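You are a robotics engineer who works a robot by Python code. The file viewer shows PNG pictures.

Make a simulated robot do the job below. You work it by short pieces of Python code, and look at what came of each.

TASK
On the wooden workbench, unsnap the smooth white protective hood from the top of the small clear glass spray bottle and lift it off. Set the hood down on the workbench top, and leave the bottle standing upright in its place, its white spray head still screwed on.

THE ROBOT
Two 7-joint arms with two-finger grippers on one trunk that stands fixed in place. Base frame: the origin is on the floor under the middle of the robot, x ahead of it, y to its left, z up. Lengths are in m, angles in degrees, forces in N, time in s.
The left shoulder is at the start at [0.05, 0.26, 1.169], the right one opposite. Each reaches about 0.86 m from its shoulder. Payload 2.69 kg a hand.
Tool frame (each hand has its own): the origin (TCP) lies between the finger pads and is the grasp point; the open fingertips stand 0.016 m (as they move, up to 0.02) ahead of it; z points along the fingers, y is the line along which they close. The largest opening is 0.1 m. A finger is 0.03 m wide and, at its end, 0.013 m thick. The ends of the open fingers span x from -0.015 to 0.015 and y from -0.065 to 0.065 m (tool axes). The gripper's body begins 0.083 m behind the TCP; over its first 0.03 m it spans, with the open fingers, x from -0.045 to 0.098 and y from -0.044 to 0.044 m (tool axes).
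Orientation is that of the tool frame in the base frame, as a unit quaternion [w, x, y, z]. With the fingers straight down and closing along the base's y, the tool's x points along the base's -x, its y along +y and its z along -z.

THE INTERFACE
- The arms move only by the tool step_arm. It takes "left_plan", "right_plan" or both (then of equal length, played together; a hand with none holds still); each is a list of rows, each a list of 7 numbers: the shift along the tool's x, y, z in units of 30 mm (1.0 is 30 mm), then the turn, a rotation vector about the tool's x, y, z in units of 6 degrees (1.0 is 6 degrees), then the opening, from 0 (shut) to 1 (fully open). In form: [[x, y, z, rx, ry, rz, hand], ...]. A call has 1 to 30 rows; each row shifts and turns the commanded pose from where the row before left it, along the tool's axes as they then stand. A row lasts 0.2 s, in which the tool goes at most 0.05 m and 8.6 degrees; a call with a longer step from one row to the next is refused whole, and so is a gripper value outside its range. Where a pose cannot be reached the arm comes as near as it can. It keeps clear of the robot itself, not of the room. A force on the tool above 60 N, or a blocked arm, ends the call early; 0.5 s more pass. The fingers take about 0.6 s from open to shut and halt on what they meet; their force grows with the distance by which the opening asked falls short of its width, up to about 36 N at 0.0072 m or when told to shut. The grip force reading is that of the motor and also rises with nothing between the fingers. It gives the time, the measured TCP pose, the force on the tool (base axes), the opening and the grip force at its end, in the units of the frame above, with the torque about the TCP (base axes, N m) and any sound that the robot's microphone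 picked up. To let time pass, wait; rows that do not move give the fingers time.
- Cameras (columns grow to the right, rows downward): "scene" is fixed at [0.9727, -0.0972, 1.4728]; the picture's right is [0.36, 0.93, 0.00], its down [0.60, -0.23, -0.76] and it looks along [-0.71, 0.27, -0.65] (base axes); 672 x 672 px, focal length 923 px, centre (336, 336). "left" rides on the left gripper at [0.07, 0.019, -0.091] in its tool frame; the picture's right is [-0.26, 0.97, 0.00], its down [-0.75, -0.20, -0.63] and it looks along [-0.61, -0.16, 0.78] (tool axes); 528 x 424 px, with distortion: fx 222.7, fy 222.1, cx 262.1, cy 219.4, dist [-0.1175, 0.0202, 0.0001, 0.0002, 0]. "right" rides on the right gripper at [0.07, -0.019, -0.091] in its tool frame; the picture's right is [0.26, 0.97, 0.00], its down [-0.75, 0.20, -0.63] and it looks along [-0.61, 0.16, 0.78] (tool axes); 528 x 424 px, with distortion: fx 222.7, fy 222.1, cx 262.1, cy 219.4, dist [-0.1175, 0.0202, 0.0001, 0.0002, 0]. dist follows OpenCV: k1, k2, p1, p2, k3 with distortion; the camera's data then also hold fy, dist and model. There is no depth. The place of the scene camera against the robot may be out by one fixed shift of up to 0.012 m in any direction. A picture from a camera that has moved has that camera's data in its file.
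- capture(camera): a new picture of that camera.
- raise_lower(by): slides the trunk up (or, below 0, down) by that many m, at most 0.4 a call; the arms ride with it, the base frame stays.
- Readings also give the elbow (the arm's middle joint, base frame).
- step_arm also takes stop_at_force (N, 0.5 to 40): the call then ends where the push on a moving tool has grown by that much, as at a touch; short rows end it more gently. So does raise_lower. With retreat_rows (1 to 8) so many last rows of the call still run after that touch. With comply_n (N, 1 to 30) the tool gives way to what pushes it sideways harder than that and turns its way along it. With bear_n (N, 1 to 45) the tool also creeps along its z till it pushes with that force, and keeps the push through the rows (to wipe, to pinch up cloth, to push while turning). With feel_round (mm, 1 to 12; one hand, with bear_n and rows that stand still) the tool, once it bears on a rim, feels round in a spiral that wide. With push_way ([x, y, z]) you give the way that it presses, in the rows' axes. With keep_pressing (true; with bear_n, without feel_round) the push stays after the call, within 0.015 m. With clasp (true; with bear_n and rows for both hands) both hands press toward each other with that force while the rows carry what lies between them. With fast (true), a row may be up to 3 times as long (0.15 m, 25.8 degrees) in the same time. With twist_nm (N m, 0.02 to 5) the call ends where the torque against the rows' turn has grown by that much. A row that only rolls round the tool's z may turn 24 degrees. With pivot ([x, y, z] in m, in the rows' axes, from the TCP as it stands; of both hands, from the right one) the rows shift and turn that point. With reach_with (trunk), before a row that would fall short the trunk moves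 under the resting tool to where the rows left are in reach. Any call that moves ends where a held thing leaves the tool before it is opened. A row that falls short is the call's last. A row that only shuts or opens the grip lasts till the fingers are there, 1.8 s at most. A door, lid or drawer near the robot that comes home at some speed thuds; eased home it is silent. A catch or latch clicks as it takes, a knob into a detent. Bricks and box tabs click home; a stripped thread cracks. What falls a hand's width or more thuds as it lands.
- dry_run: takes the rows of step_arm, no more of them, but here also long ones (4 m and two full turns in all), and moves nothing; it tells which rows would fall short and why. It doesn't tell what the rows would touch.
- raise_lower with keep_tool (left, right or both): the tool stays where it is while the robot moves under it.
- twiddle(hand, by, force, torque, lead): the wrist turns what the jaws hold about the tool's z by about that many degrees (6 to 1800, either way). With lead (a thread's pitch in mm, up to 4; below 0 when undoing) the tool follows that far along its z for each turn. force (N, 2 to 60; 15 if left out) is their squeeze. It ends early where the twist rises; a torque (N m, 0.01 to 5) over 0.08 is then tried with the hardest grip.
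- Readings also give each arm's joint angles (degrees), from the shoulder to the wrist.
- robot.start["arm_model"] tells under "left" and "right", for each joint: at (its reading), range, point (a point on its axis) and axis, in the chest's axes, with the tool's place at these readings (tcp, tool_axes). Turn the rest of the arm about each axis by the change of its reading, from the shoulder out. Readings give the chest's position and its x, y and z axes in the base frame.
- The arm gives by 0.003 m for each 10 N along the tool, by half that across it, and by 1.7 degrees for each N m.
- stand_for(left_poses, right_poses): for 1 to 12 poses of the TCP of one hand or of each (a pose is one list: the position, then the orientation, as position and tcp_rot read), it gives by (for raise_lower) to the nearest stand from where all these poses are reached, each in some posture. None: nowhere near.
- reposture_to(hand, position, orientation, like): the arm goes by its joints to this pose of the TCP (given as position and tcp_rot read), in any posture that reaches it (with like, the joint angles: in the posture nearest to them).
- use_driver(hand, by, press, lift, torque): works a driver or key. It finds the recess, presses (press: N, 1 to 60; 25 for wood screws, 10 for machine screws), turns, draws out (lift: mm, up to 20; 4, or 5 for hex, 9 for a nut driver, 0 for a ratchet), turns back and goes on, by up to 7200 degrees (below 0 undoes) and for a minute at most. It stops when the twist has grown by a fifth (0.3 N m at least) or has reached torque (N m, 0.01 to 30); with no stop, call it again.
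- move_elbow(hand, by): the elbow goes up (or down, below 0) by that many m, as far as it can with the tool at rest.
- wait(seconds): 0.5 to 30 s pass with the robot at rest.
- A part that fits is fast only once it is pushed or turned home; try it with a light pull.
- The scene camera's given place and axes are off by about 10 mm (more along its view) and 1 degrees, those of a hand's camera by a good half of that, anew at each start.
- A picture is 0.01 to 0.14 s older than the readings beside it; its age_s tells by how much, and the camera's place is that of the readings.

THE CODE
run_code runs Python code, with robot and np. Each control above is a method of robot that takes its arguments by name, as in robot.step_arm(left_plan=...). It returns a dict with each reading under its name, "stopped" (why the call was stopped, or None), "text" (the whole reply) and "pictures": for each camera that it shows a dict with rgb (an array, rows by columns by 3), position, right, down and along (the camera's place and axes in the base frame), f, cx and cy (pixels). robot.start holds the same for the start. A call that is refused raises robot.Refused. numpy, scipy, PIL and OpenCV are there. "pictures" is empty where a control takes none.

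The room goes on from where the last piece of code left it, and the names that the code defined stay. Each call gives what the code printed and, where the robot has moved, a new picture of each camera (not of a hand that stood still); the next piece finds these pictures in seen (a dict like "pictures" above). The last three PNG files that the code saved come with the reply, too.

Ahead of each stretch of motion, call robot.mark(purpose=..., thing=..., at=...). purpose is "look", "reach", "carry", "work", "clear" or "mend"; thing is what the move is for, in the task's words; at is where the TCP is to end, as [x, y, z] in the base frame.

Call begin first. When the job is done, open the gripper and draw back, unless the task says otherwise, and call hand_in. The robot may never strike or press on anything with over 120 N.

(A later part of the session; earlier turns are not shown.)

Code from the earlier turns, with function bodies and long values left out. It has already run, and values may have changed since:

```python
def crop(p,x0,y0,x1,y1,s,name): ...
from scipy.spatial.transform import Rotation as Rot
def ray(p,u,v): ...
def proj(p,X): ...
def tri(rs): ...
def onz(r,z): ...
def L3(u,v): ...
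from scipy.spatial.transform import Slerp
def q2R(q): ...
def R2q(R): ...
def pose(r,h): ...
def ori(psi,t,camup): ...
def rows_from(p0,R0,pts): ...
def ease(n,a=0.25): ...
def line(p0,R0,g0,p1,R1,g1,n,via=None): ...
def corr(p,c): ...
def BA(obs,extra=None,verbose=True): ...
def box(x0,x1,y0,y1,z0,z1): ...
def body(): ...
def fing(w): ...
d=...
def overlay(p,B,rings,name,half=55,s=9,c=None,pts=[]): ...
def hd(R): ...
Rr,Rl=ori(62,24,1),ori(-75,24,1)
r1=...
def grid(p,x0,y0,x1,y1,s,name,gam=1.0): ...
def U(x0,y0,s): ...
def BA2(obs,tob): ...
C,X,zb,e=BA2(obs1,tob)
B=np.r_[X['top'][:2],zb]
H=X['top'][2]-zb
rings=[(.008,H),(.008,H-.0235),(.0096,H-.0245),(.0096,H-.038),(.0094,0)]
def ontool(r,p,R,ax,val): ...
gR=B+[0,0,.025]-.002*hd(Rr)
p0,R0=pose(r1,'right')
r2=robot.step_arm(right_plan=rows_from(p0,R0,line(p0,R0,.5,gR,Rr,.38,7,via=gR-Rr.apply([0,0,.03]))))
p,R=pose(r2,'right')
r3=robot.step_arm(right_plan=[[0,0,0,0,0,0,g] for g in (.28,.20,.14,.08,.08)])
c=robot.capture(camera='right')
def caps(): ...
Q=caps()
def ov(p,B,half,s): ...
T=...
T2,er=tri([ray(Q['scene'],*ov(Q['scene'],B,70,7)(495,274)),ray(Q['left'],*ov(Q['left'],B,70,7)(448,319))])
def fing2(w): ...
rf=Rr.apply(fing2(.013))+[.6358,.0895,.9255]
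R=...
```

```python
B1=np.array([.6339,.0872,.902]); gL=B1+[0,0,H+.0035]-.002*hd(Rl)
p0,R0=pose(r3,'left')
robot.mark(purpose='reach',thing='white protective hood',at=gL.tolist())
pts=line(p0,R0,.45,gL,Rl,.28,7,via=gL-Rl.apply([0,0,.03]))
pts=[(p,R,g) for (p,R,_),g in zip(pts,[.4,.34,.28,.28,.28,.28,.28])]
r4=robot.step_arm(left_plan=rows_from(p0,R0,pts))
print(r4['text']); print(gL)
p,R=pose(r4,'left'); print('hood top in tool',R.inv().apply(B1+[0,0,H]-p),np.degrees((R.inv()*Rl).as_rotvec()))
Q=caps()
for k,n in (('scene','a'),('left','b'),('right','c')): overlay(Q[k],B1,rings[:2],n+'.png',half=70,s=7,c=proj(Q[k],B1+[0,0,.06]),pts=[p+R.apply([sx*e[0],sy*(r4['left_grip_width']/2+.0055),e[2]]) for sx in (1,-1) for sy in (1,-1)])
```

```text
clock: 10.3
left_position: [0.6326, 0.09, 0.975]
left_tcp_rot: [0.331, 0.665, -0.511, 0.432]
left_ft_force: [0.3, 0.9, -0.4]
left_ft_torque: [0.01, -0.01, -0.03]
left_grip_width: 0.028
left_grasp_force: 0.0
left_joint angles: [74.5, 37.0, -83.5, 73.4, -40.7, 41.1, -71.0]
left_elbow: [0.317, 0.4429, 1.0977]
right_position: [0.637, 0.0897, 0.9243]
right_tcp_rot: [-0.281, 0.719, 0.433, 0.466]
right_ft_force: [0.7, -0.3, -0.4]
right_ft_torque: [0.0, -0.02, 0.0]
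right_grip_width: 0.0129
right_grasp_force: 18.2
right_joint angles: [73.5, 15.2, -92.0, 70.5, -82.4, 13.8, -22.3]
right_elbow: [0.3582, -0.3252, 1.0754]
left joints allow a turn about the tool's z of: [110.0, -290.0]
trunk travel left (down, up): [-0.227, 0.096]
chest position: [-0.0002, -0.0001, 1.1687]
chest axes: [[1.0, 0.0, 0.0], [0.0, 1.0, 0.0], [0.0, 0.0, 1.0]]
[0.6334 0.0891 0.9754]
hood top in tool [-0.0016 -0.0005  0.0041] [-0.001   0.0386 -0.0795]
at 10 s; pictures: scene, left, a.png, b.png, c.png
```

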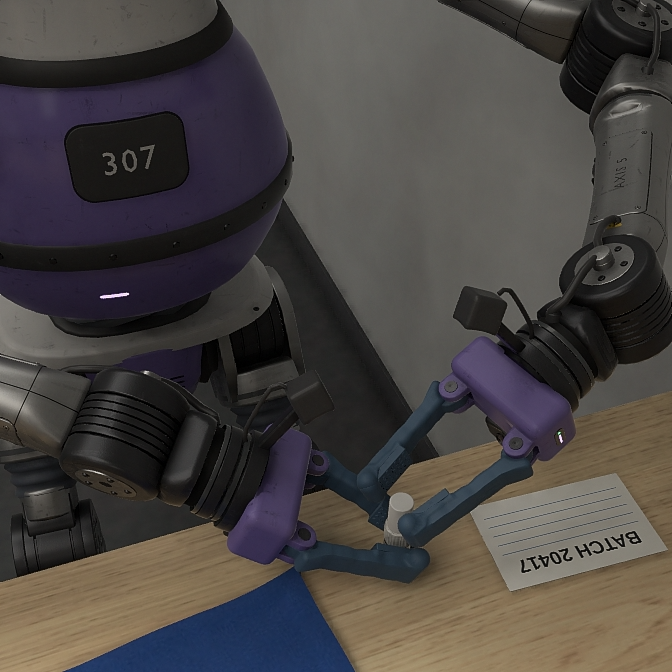

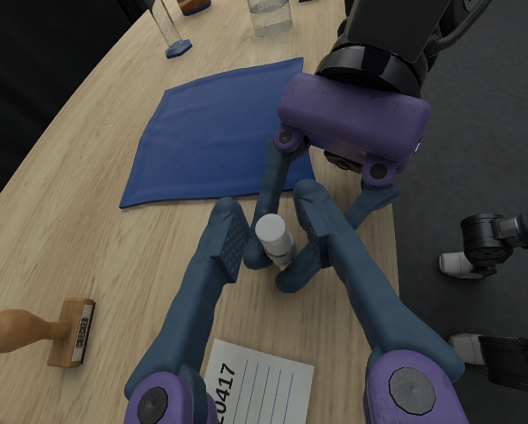

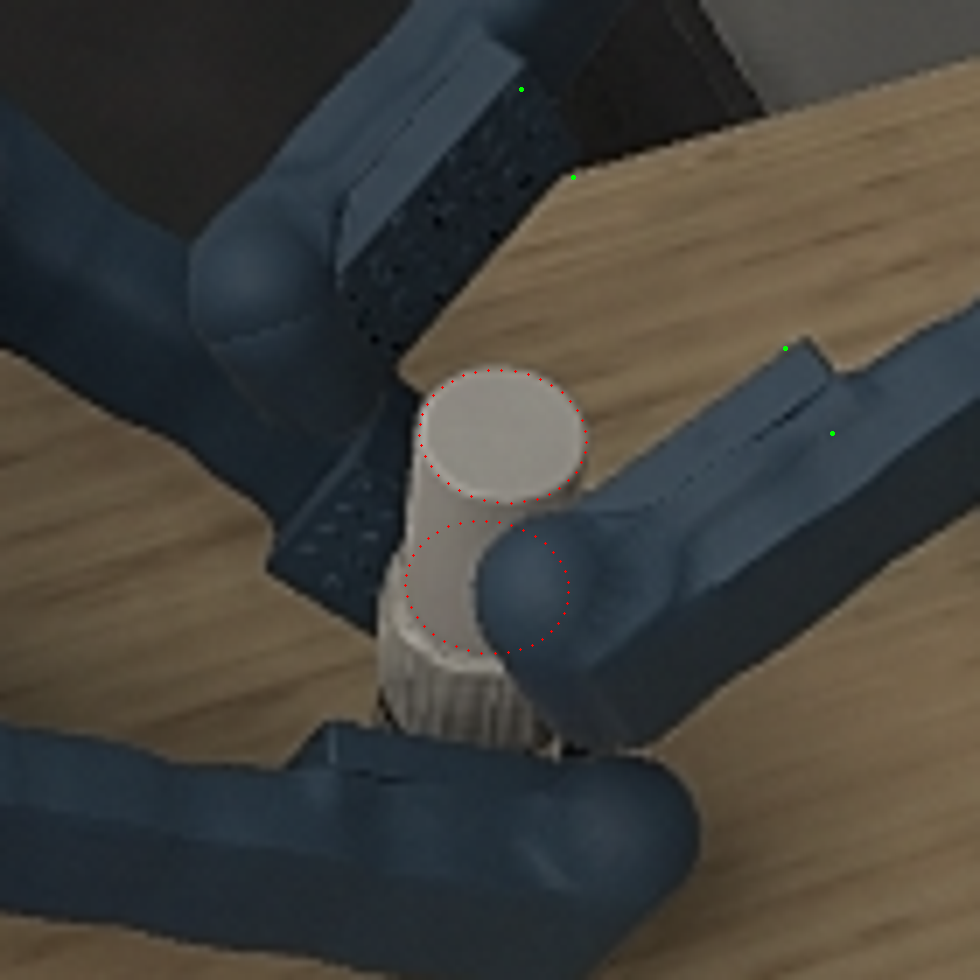

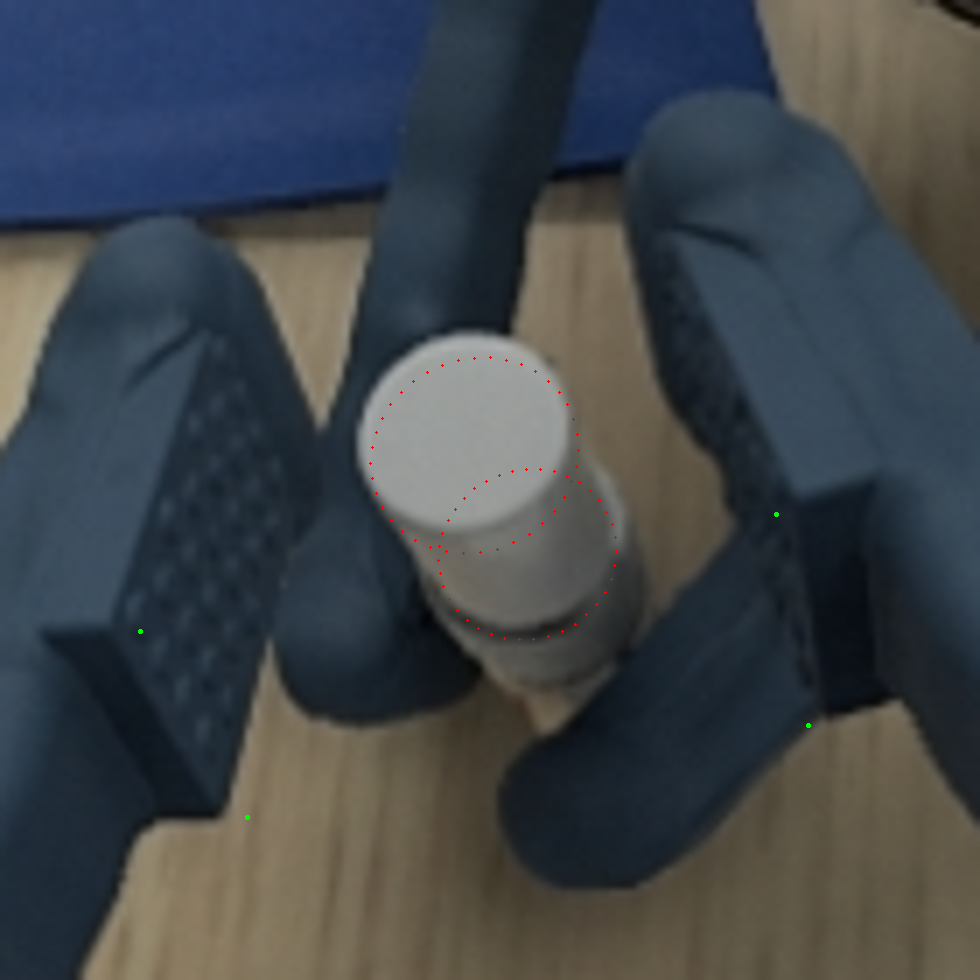

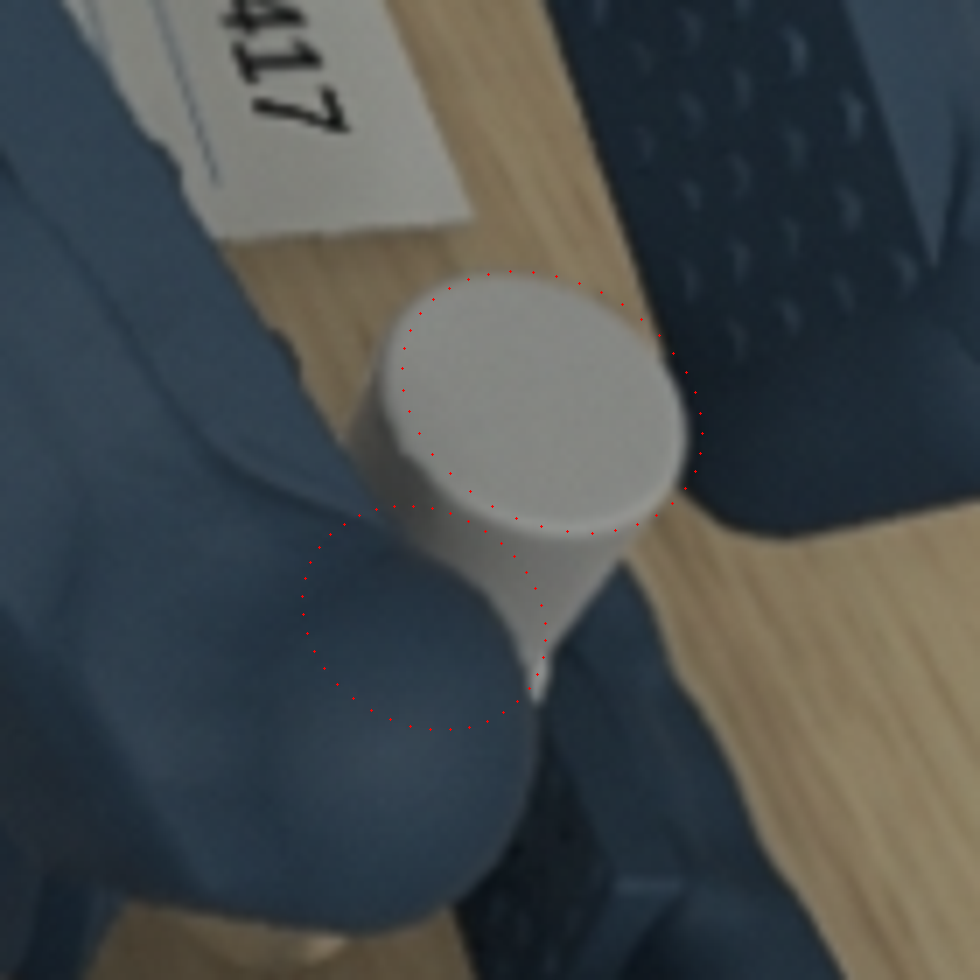

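```python
dv=(Rl.inv().apply(.002*hd(Rl)+[0,0,-.0007])+[0,-.0006,0])/.03
robot.mark(purpose='reach',thing='white protective hood',at=(p+Rl.apply(dv*.03)).tolist())
r5=robot.step_arm(left_plan=[[*(dv/2).tolist(),0,0,0,.22],[*(dv/2).tolist(),0,0,0,.17]]+[[0,0,0,0,0,0,g] for g in (.13,.09,.05,.05)])
print(r5['text'])
Q=caps()
for k,n in (('scene','a'),('left','b'),('right','c')): overlay(Q[k],B1,rings[:2]+rings[-1:],n+'.png',half=70,s=7,c=proj(Q[k],B1+[0,0,.05]))
```

```text
clock: 12.0
left_position: [0.634, 0.087, 0.9741]
left_tcp_rot: [0.332, 0.665, -0.511, 0.433]
left_ft_force: [-0.7, -1.3, 0.6]
left_mean force: [-0.3, -1.09, 0.44]
left_ft_torque: [-0.03, 0.0, 0.02]
left_grip_width: 0.0099
left_grasp_force: 19.8
left_joint angles: [74.4, 36.4, -83.4, 72.8, -40.8, 41.0, -71.0]
left_elbow: [0.3203, 0.4385, 1.096]
right_position: [0.6365, 0.0895, 0.9244]
right_tcp_rot: [-0.281, 0.719, 0.433, 0.466]
right_ft_force: [-0.1, 1.1, -0.6]
right_mean force: [0.06, 1.22, 0.06]
right_ft_torque: [-0.03, 0.01, 0.01]
right_grip_width: 0.0124
right_grasp_force: 17.4
right_joint angles: [73.6, 15.3, -92.3, 70.7, -82.6, 13.6, -21.8]
right_elbow: [0.3571, -0.3266, 1.0758]
left joints allow a turn about the tool's z of: [110.0, -290.0]
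trunk travel left (down, up): [-0.227, 0.096]
chest position: [-0.0002, -0.0001, 1.1687]
chest axes: [[1.0, 0.0, 0.0], [0.0, 1.0, 0.0], [0.0, 0.0, 1.0]]
at 12 s; pictures: scene, left, a.png, b.png, c.png
```

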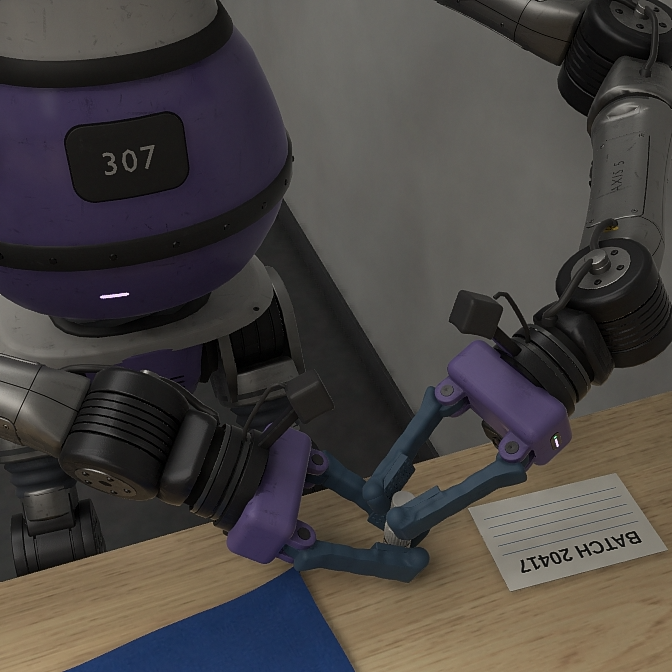

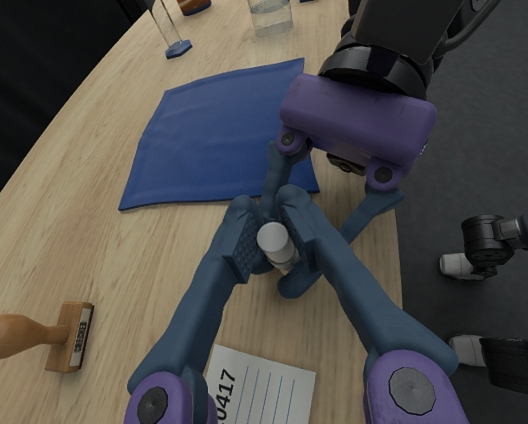

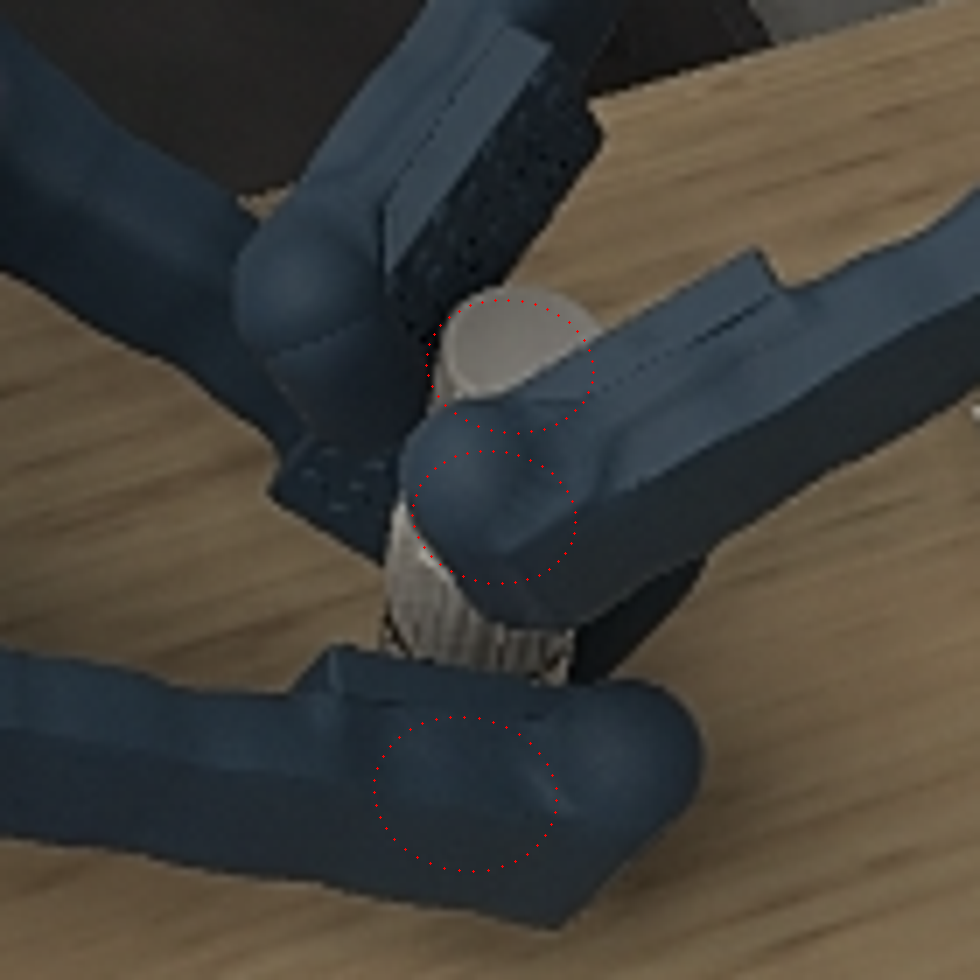

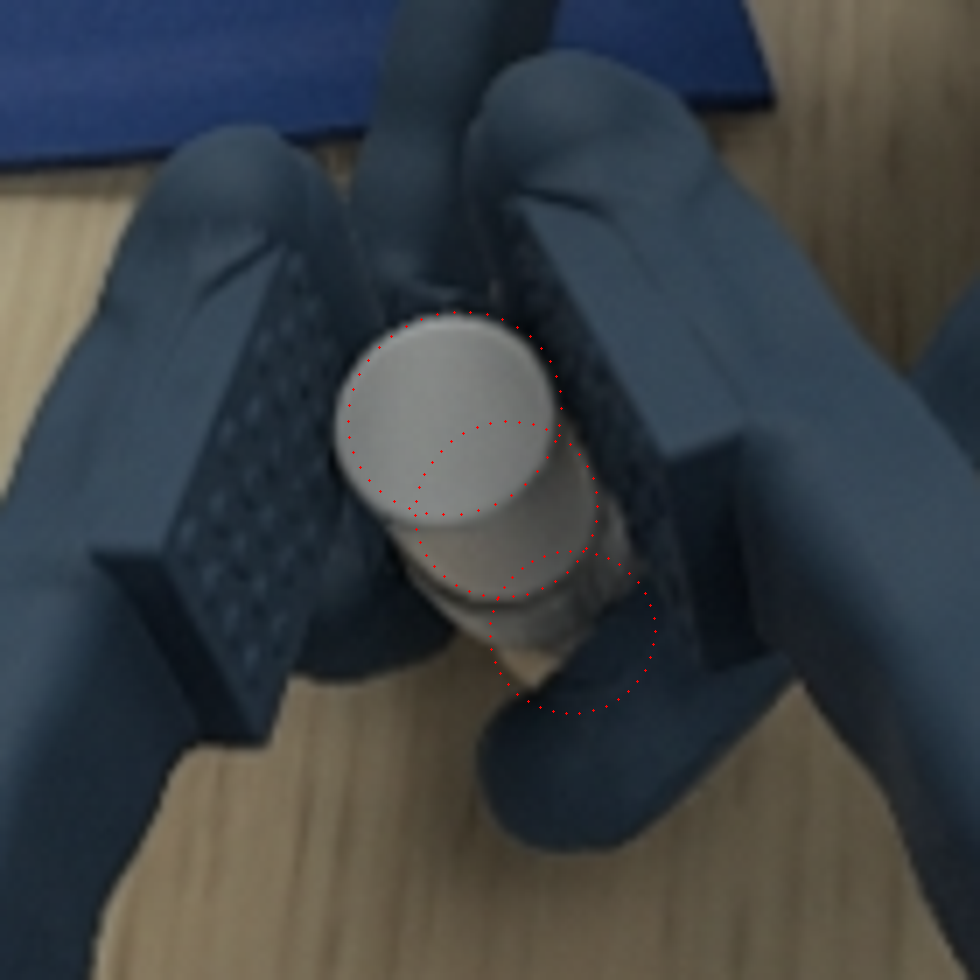

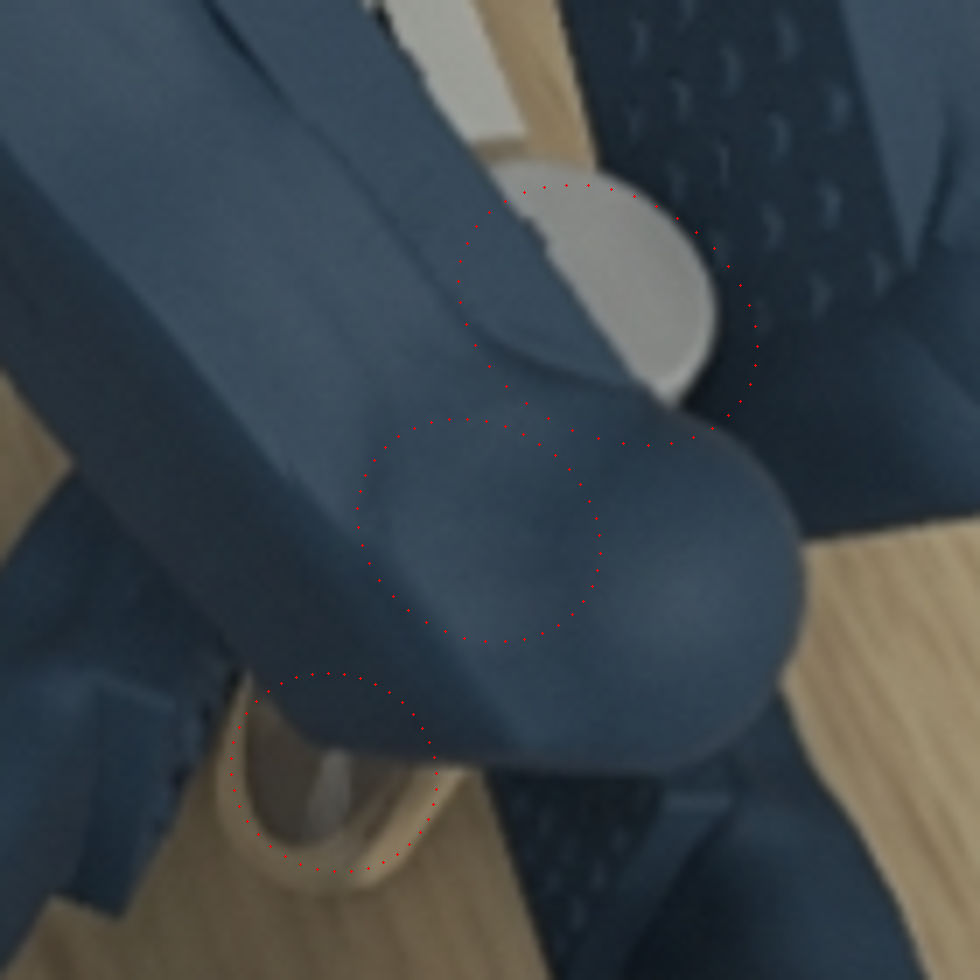

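```python
p,R=pose(r5,'left'); up=R.inv().apply([0,0,1.])
robot.mark(purpose='work',thing='white protective hood',at=(p+[0,0,.011]).tolist())
r6=robot.step_arm(left_plan=[[*(up*s/.03).tolist(),0,0,0,.05] for s in (.001,.002,.002,.002,.002,.002)])
print(r6['text'])
Q=caps()
for k,n in (('scene','a'),('left','b'),('right','c')): overlay(Q[k],B1,rings[2:],n+'.png',half=70,s=7,c=proj(Q[k],B1+[0,0,.05]))
```

```text
clock: 13.5
left_position: [0.6345, 0.0865, 0.9849]
left_tcp_rot: [0.331, 0.665, -0.511, 0.433]
left_ft_force: [0.2, -0.2, 0.4]
left_ft_torque: [0.02, 0.01, -0.01]
left_grip_width: 0.0099
left_grasp_force: 19.1
left_joint angles: [75.5, 36.8, -83.6, 73.6, -41.1, 41.1, -69.6]
left_elbow: [0.3167, 0.4404, 1.1023]
right_position: [0.6343, 0.0884, 0.9267]
right_tcp_rot: [-0.281, 0.719, 0.433, 0.466]
right_ft_force: [-0.5, 0.6, 0.1]
right_ft_torque: [0.01, 0.01, 0.0]
right_grip_width: 0.0124
right_grasp_force: 16.9
right_joint angles: [73.6, 15.4, -92.2, 70.7, -82.6, 13.6, -22.0]
right_elbow: [0.3614, -0.3252, 1.0783]
left joints allow a turn about the tool's z of: [110.0, -290.0]
trunk travel left (down, up): [-0.227, 0.096]
chest position: [-0.0002, -0.0001, 1.1687]
chest axes: [[1.0, 0.0, 0.0], [0.0, 1.0, 0.0], [0.0, 0.0, 1.0]]
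heard: pop
at 14 s; pictures: scene, left, a.png, b.png, c.png
```

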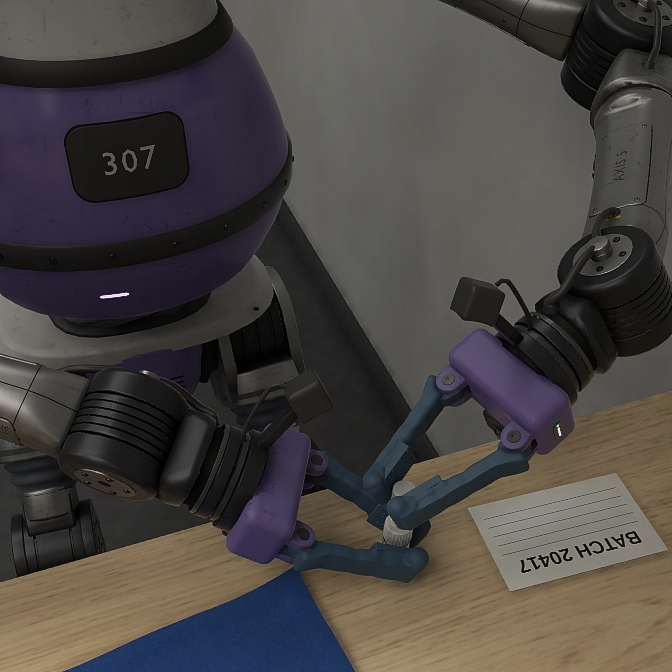

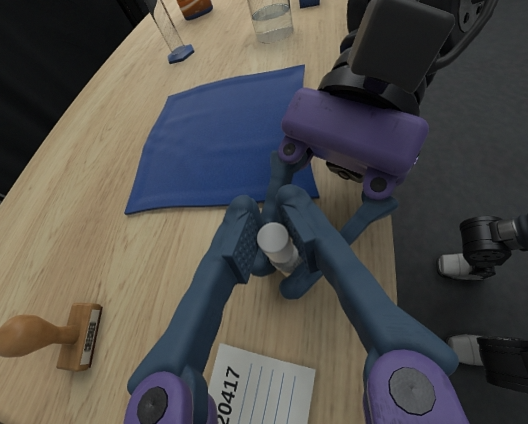

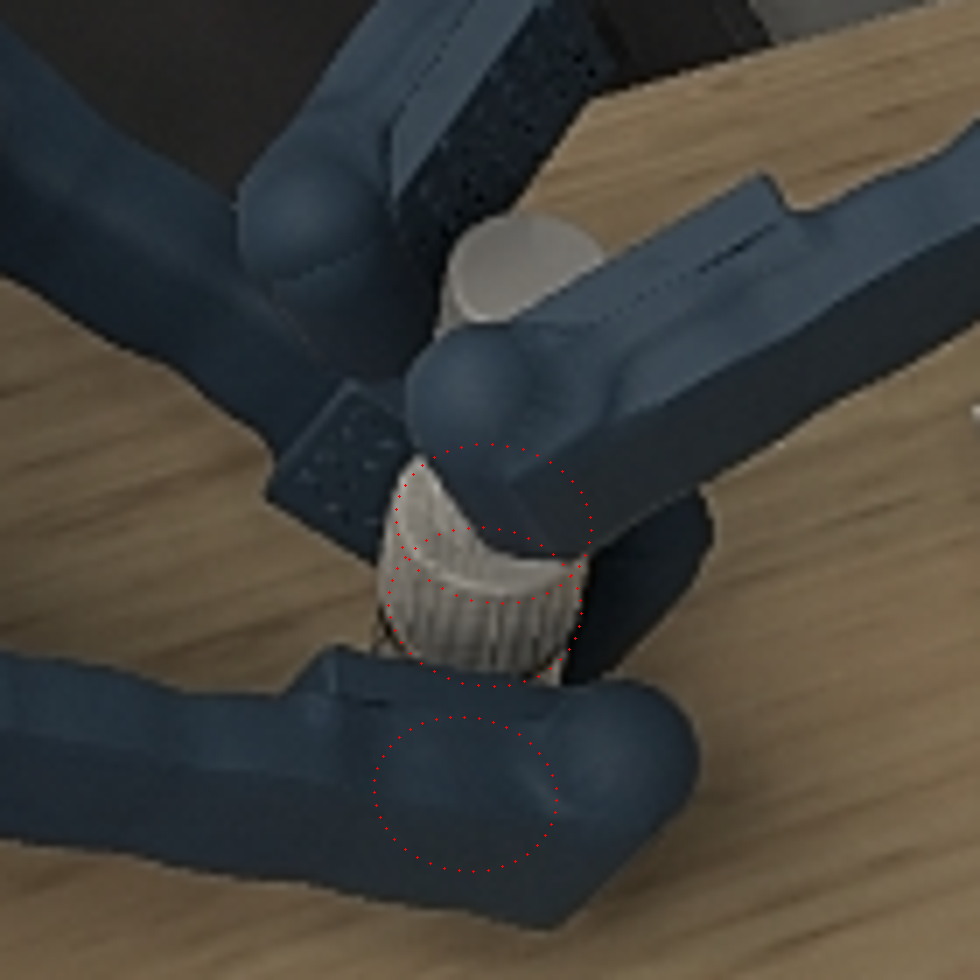

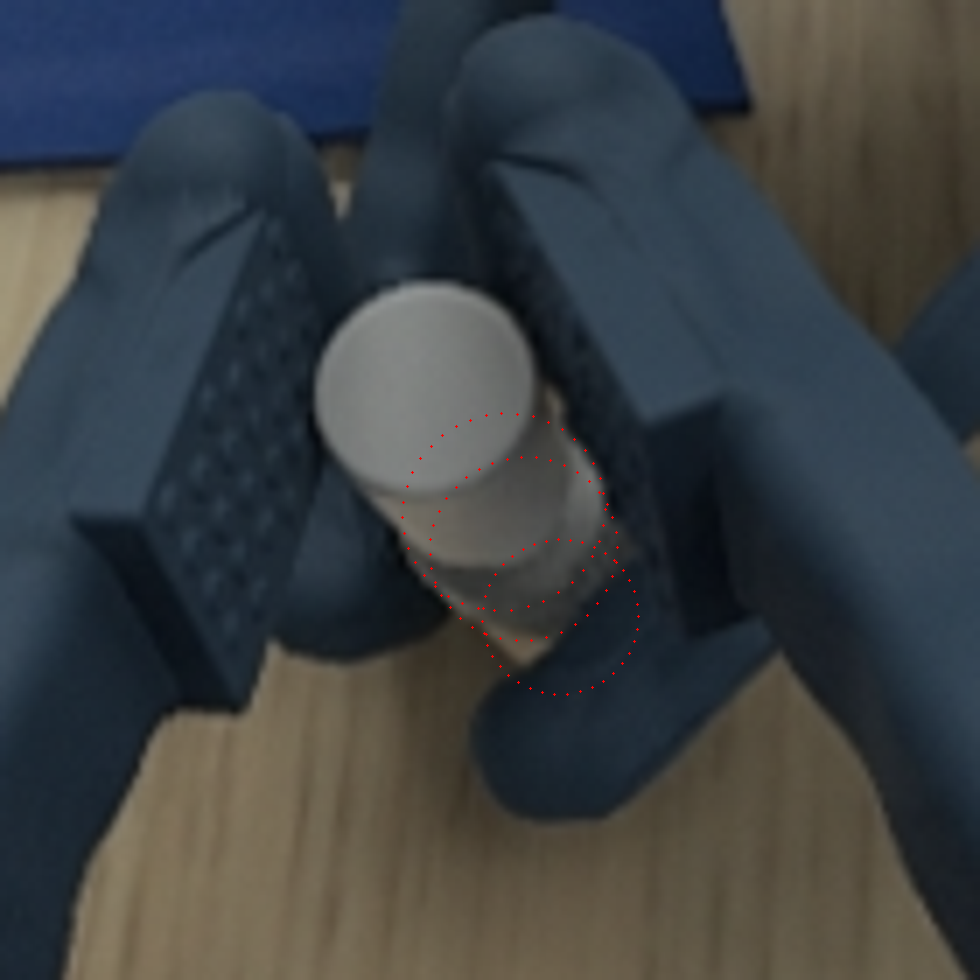

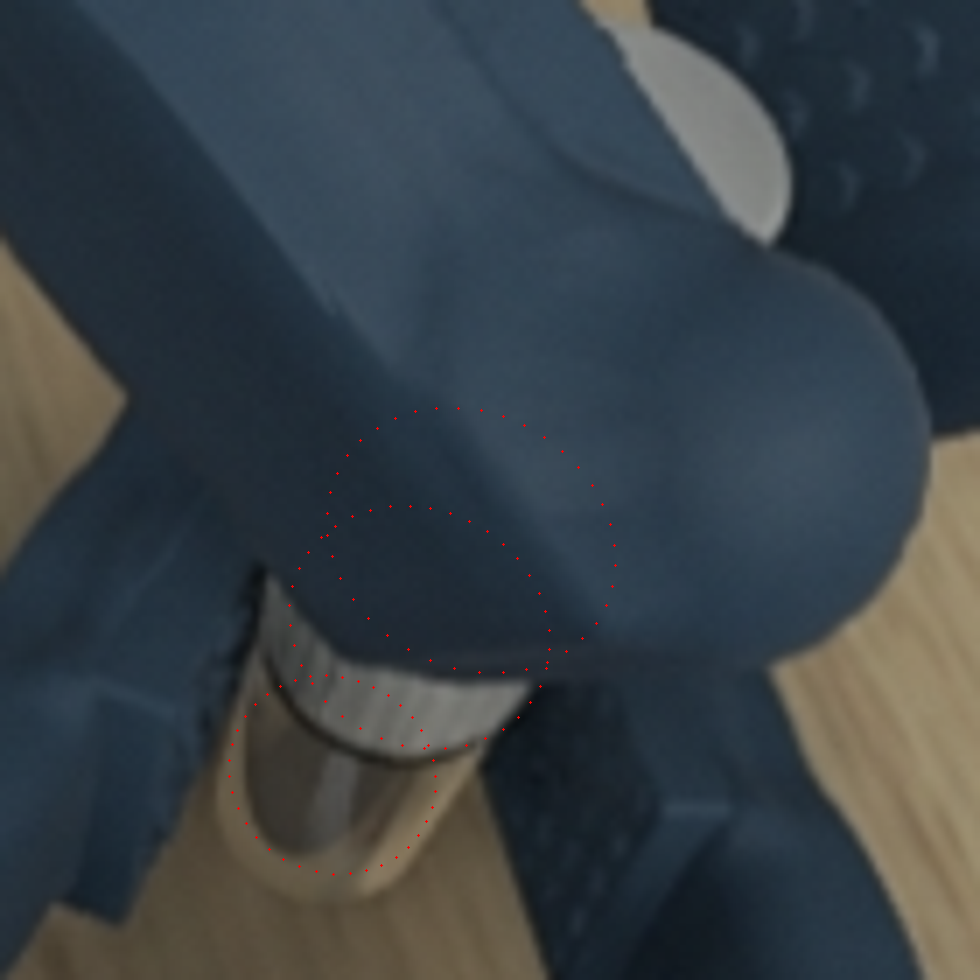

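```python
p,R=pose(r6,'left'); Rp=Rot.from_euler('z',10,degrees=True)*R
place=np.array([.715,.113,.9283]); hover=place+[0,0,.005]
pts=[(p+[0,0,z],R,.05) for z in (.005,.012,.019)]
a=p+[0,0,.019]; b=a+[0,0,.018]; c_=np.r_[hover[:2],a[2]+.02]
sl=Slerp([0,1],Rot.concatenate([R,Rp]))
for s in (.12,.25,.38,.5,.62,.73,.83,.91,.97,1.0):
    q=(1-s)**3*a+3*s*(1-s)**2*b+3*s*s*(1-s)*c_+s**3*hover; pts.append((q,sl(3*s*s-2*s**3),.05))
pr_,Rr_=pose(r6,'right'); RG=np.r_[Rr_.apply(fing2(.013)),Rr_.apply(body())]+pr_
cl_=[d(RG[::3],(np.r_[Rq.apply(fing2(.01)),Rq.apply(body())]+q)[::3]) for q,Rq,g in pts]; print(np.array(cl_)); print(np.array([q for q,_,_ in pts]))
print('open',d(Rr_.apply(fing2(.036))+pr_,Rp.apply(fing2(.034))+place))
t=robot.dry_run(left_plan=rows_from(p,R,pts+[(place-[0,0,.003],Rp,.05)]))['text']; print(t)
if 'every row is in reach' in t and min(cl_)>.012:
    robot.mark(purpose='carry',thing='white protective hood',at=place.tolist())
    r7=robot.step_arm(left_plan=rows_from(p,R,pts)); print(r7['text'])
    Q=caps(); grid(Q['scene'],350,470,530,650,6,'a.png',.7); grid(Q['left'],200,160,380,320,6,'b.png',.8); grid(Q['right'],210,130,420,290,6,'c.png',.8)
```

```text
[0.0244 0.03   0.0325 0.0324 0.0374 0.0467 0.0485 0.0482 0.0458 0.0405
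 0.0357 0.0337 0.0331]
[[0.6345 0.0865 0.9899]
 [0.6345 0.0865 0.9969]
 [0.6345 0.0865 1.0039]
 [0.6377 0.0876 1.0096]
 [0.6471 0.0906 1.0132]
 [0.6605 0.0951 1.0133]
 [0.6747 0.0998 1.0093]
 [0.689  0.1044 1.0007]
 [0.7006 0.1082 0.9879]
 [0.7088 0.111  0.9719]
 [0.7132 0.1124 0.9556]
 [0.7148 0.1129 0.9412]
 [0.715  0.113  0.9333]]
open 0.0175
every row is in reach
clock: 16.5
left_position: [0.7131, 0.1114, 0.9332]
left_tcp_rot: [0.293, 0.708, -0.45, 0.458]
left_ft_force: [0.2, 0.0, 0.4]
left_ft_torque: [-0.01, -0.02, 0.02]
left_grip_width: 0.0099
left_grasp_force: 18.8
left_joint angles: [71.5, 26.9, -80.8, 51.0, -38.7, 41.6, -77.0]
left_elbow: [0.3409, 0.3918, 1.0727]
right_position: [0.6343, 0.0886, 0.9267]
right_tcp_rot: [-0.282, 0.719, 0.433, 0.466]
right_ft_force: [-0.1, 0.7, -0.4]
right_ft_torque: [-0.02, -0.01, 0.01]
right_grip_width: 0.0124
right_grasp_force: 17.2
right_joint angles: [73.6, 15.4, -92.2, 70.8, -82.6, 13.6, -21.9]
right_elbow: [0.3614, -0.3252, 1.0783]
left joints allow a turn about the tool's z of: [100.0, -280.0]
trunk travel left (down, up): [-0.227, 0.096]
chest position: [-0.0001, -0.0001, 1.1686]
chest axes: [[1.0, 0.0, -0.0001], [0.0, 1.0, 0.0], [0.0001, 0.0, 1.0]]
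at 17 s; pictures: scene, left, a.png, b.png, c.png
```

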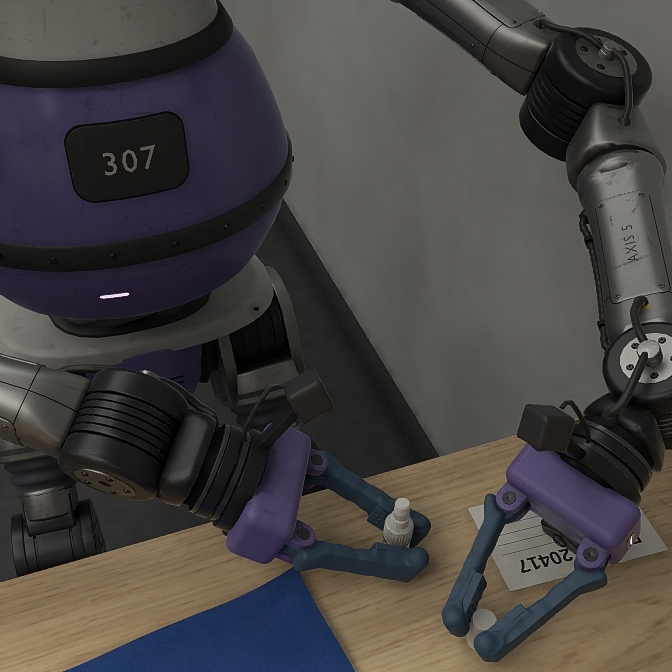

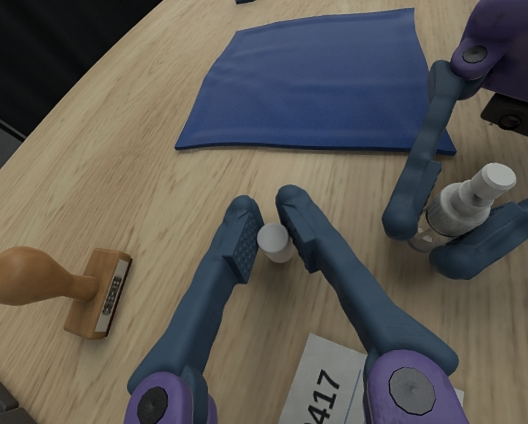

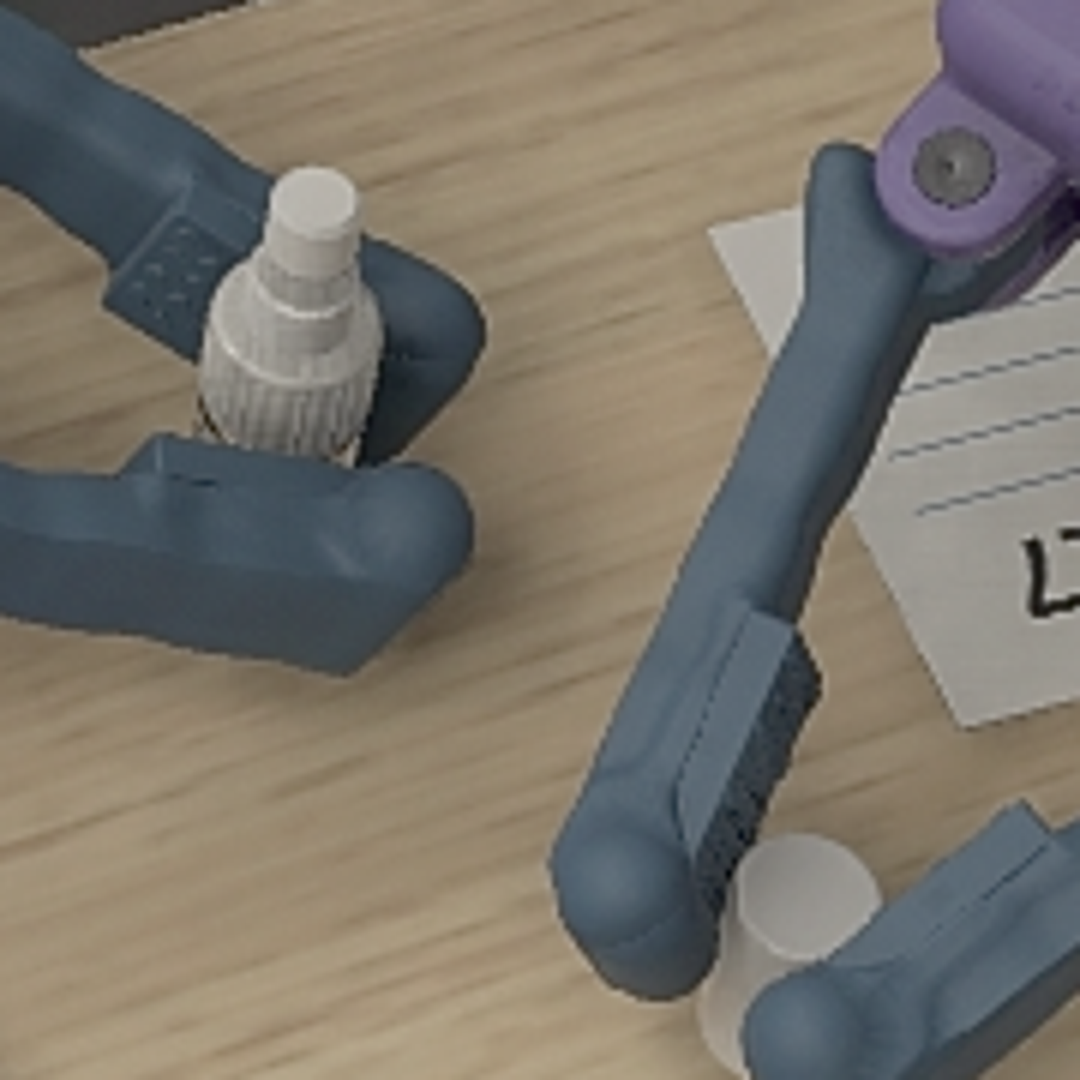

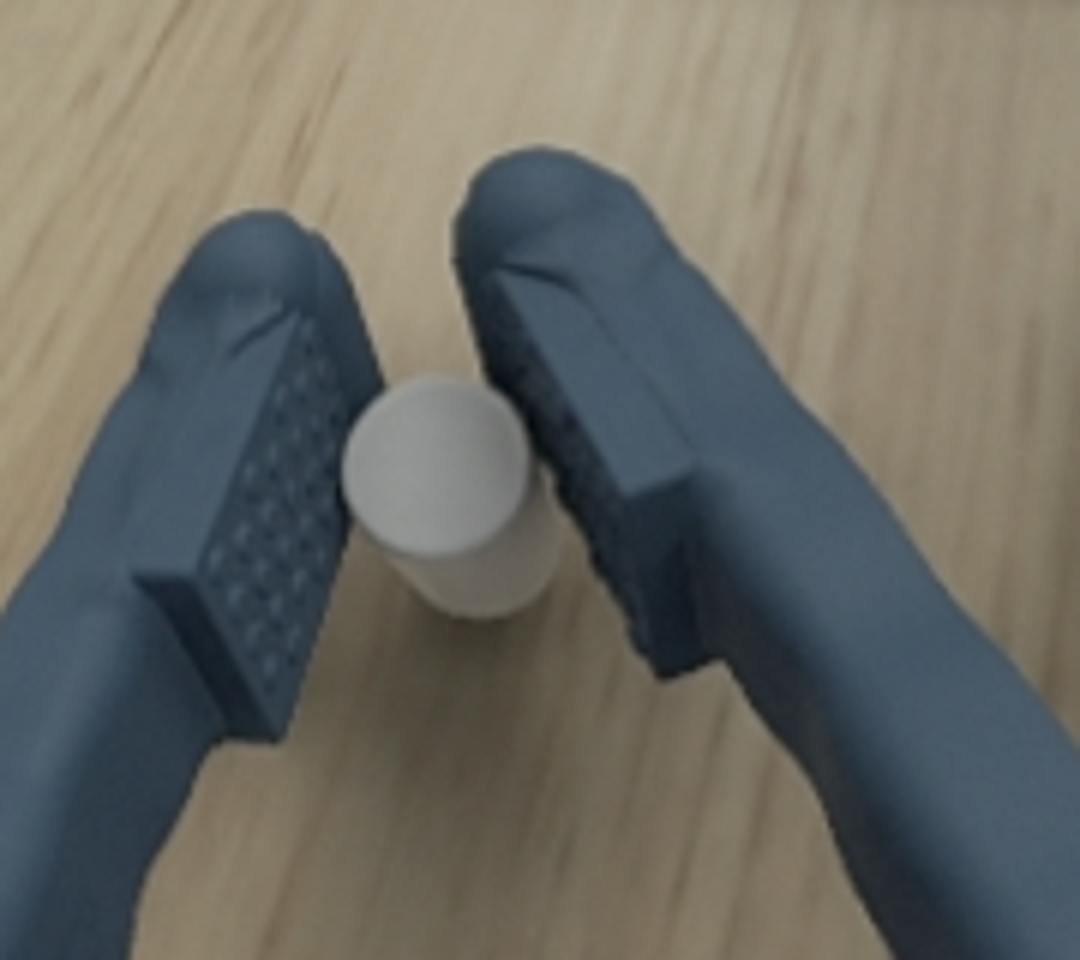

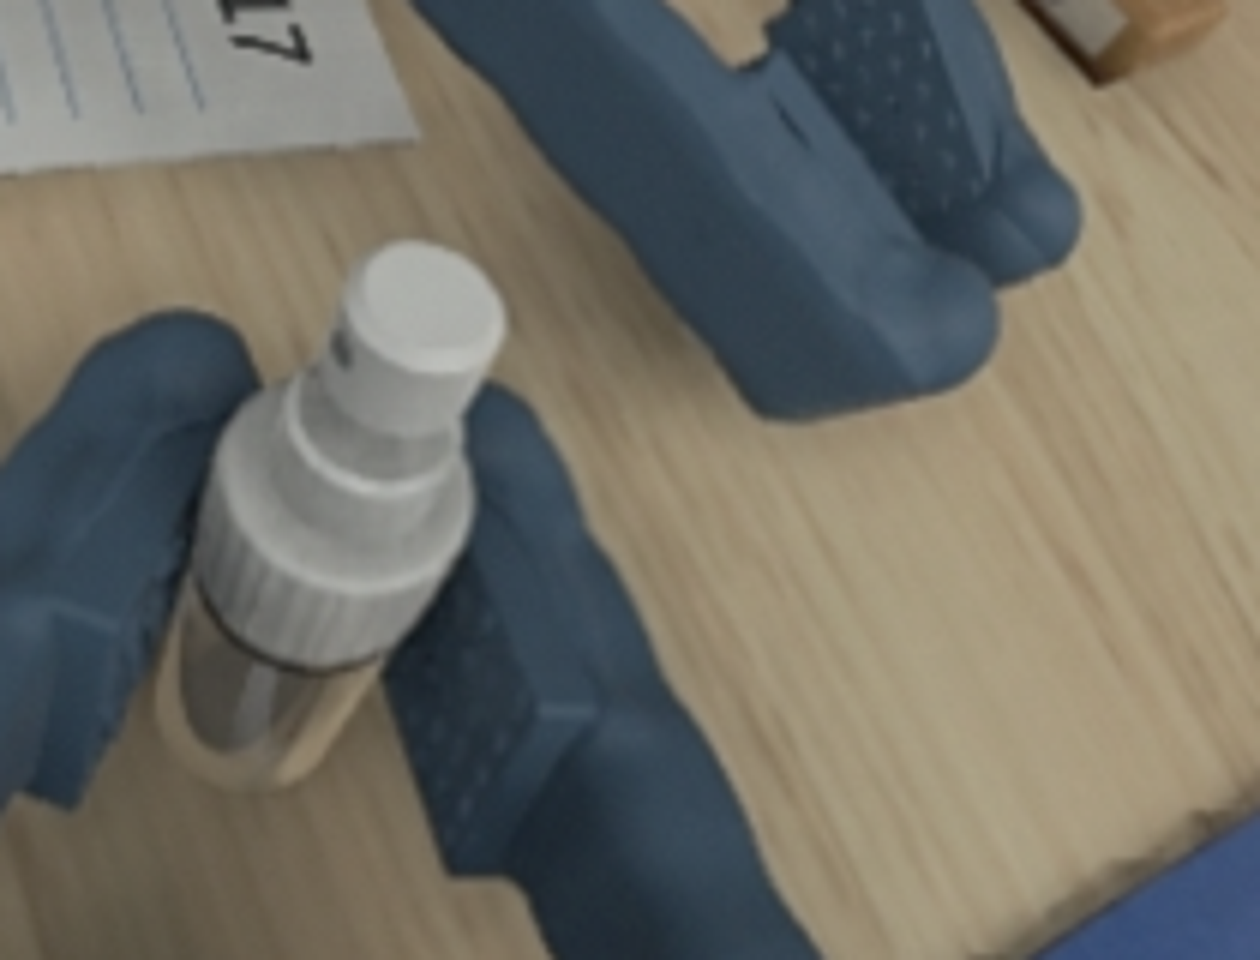

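```python
top,er=tri([ray(Q['scene'],*U(350,470,6)(314,204)),ray(Q['right'],*U(210,130,6)(428,306)),ray(Q['left'],500,176.5)]); print('head top',top,er)
print('bottom',onz(ray(Q['right'],*U(210,130,6)(248,705)),.9025))
p,R=pose(r7,'left'); up=R.inv().apply([0,0,1.])
robot.mark(purpose='carry',thing='white protective hood',at=[p[0],p[1],.928])
r8=robot.step_arm(left_plan=[[*(-up*s/.03).tolist(),0,0,0,.05] for s in (.002,.0015,.001,.001,.0008,.0008,.0008)],stop_at_force=2.0)
print(r8['text'])
Q=caps()
B2=np.array([.6328,.0866,.902])
for k,n in (('scene','a'),('left','b'),('right','c')): overlay(Q[k],B2,rings[2:]+[(.0048,top[2]-.902)],n+'.png',half=70,s=7,c=proj(Q[k],B1+[0,0,.035]))
```

```text
head top [0.632  0.0887 0.9677] [0.0005, 0.0003, 0.0004]
bottom [0.632  0.0848 0.9025]
clock: 18.1
left_position: [0.7138, 0.1122, 0.9266]
left_tcp_rot: [0.293, 0.708, -0.45, 0.459]
left_ft_force: [-0.2, -0.3, 1.6]
left_ft_torque: [0.0, 0.01, 0.0]
left_grip_width: 0.0099
left_grasp_force: 19.0
left_joint angles: [70.9, 26.2, -80.4, 49.7, -38.5, 42.0, -78.1]
left_elbow: [0.3426, 0.3894, 1.0722]
right_position: [0.6341, 0.0885, 0.9269]
right_tcp_rot: [-0.281, 0.719, 0.433, 0.466]
right_ft_force: [-0.1, -0.6, -0.1]
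right_ft_torque: [-0.01, 0.01, -0.02]
right_grip_width: 0.0124
right_grasp_force: 17.0
right_joint angles: [73.6, 15.4, -92.2, 70.7, -82.6, 13.6, -22.0]
right_elbow: [0.3614, -0.3252, 1.0783]
left joints allow a turn about the tool's z of: [100.0, -280.0]
trunk travel left (down, up): [-0.227, 0.096]
chest position: [-0.0004, -0.0002, 1.1686]
chest axes: [[1.0, 0.0, 0.0002], [0.0, 1.0, 0.0001], [-0.0002, -0.0001, 1.0]]
at 18 s; pictures: scene, left, a.png, b.png, c.png
```

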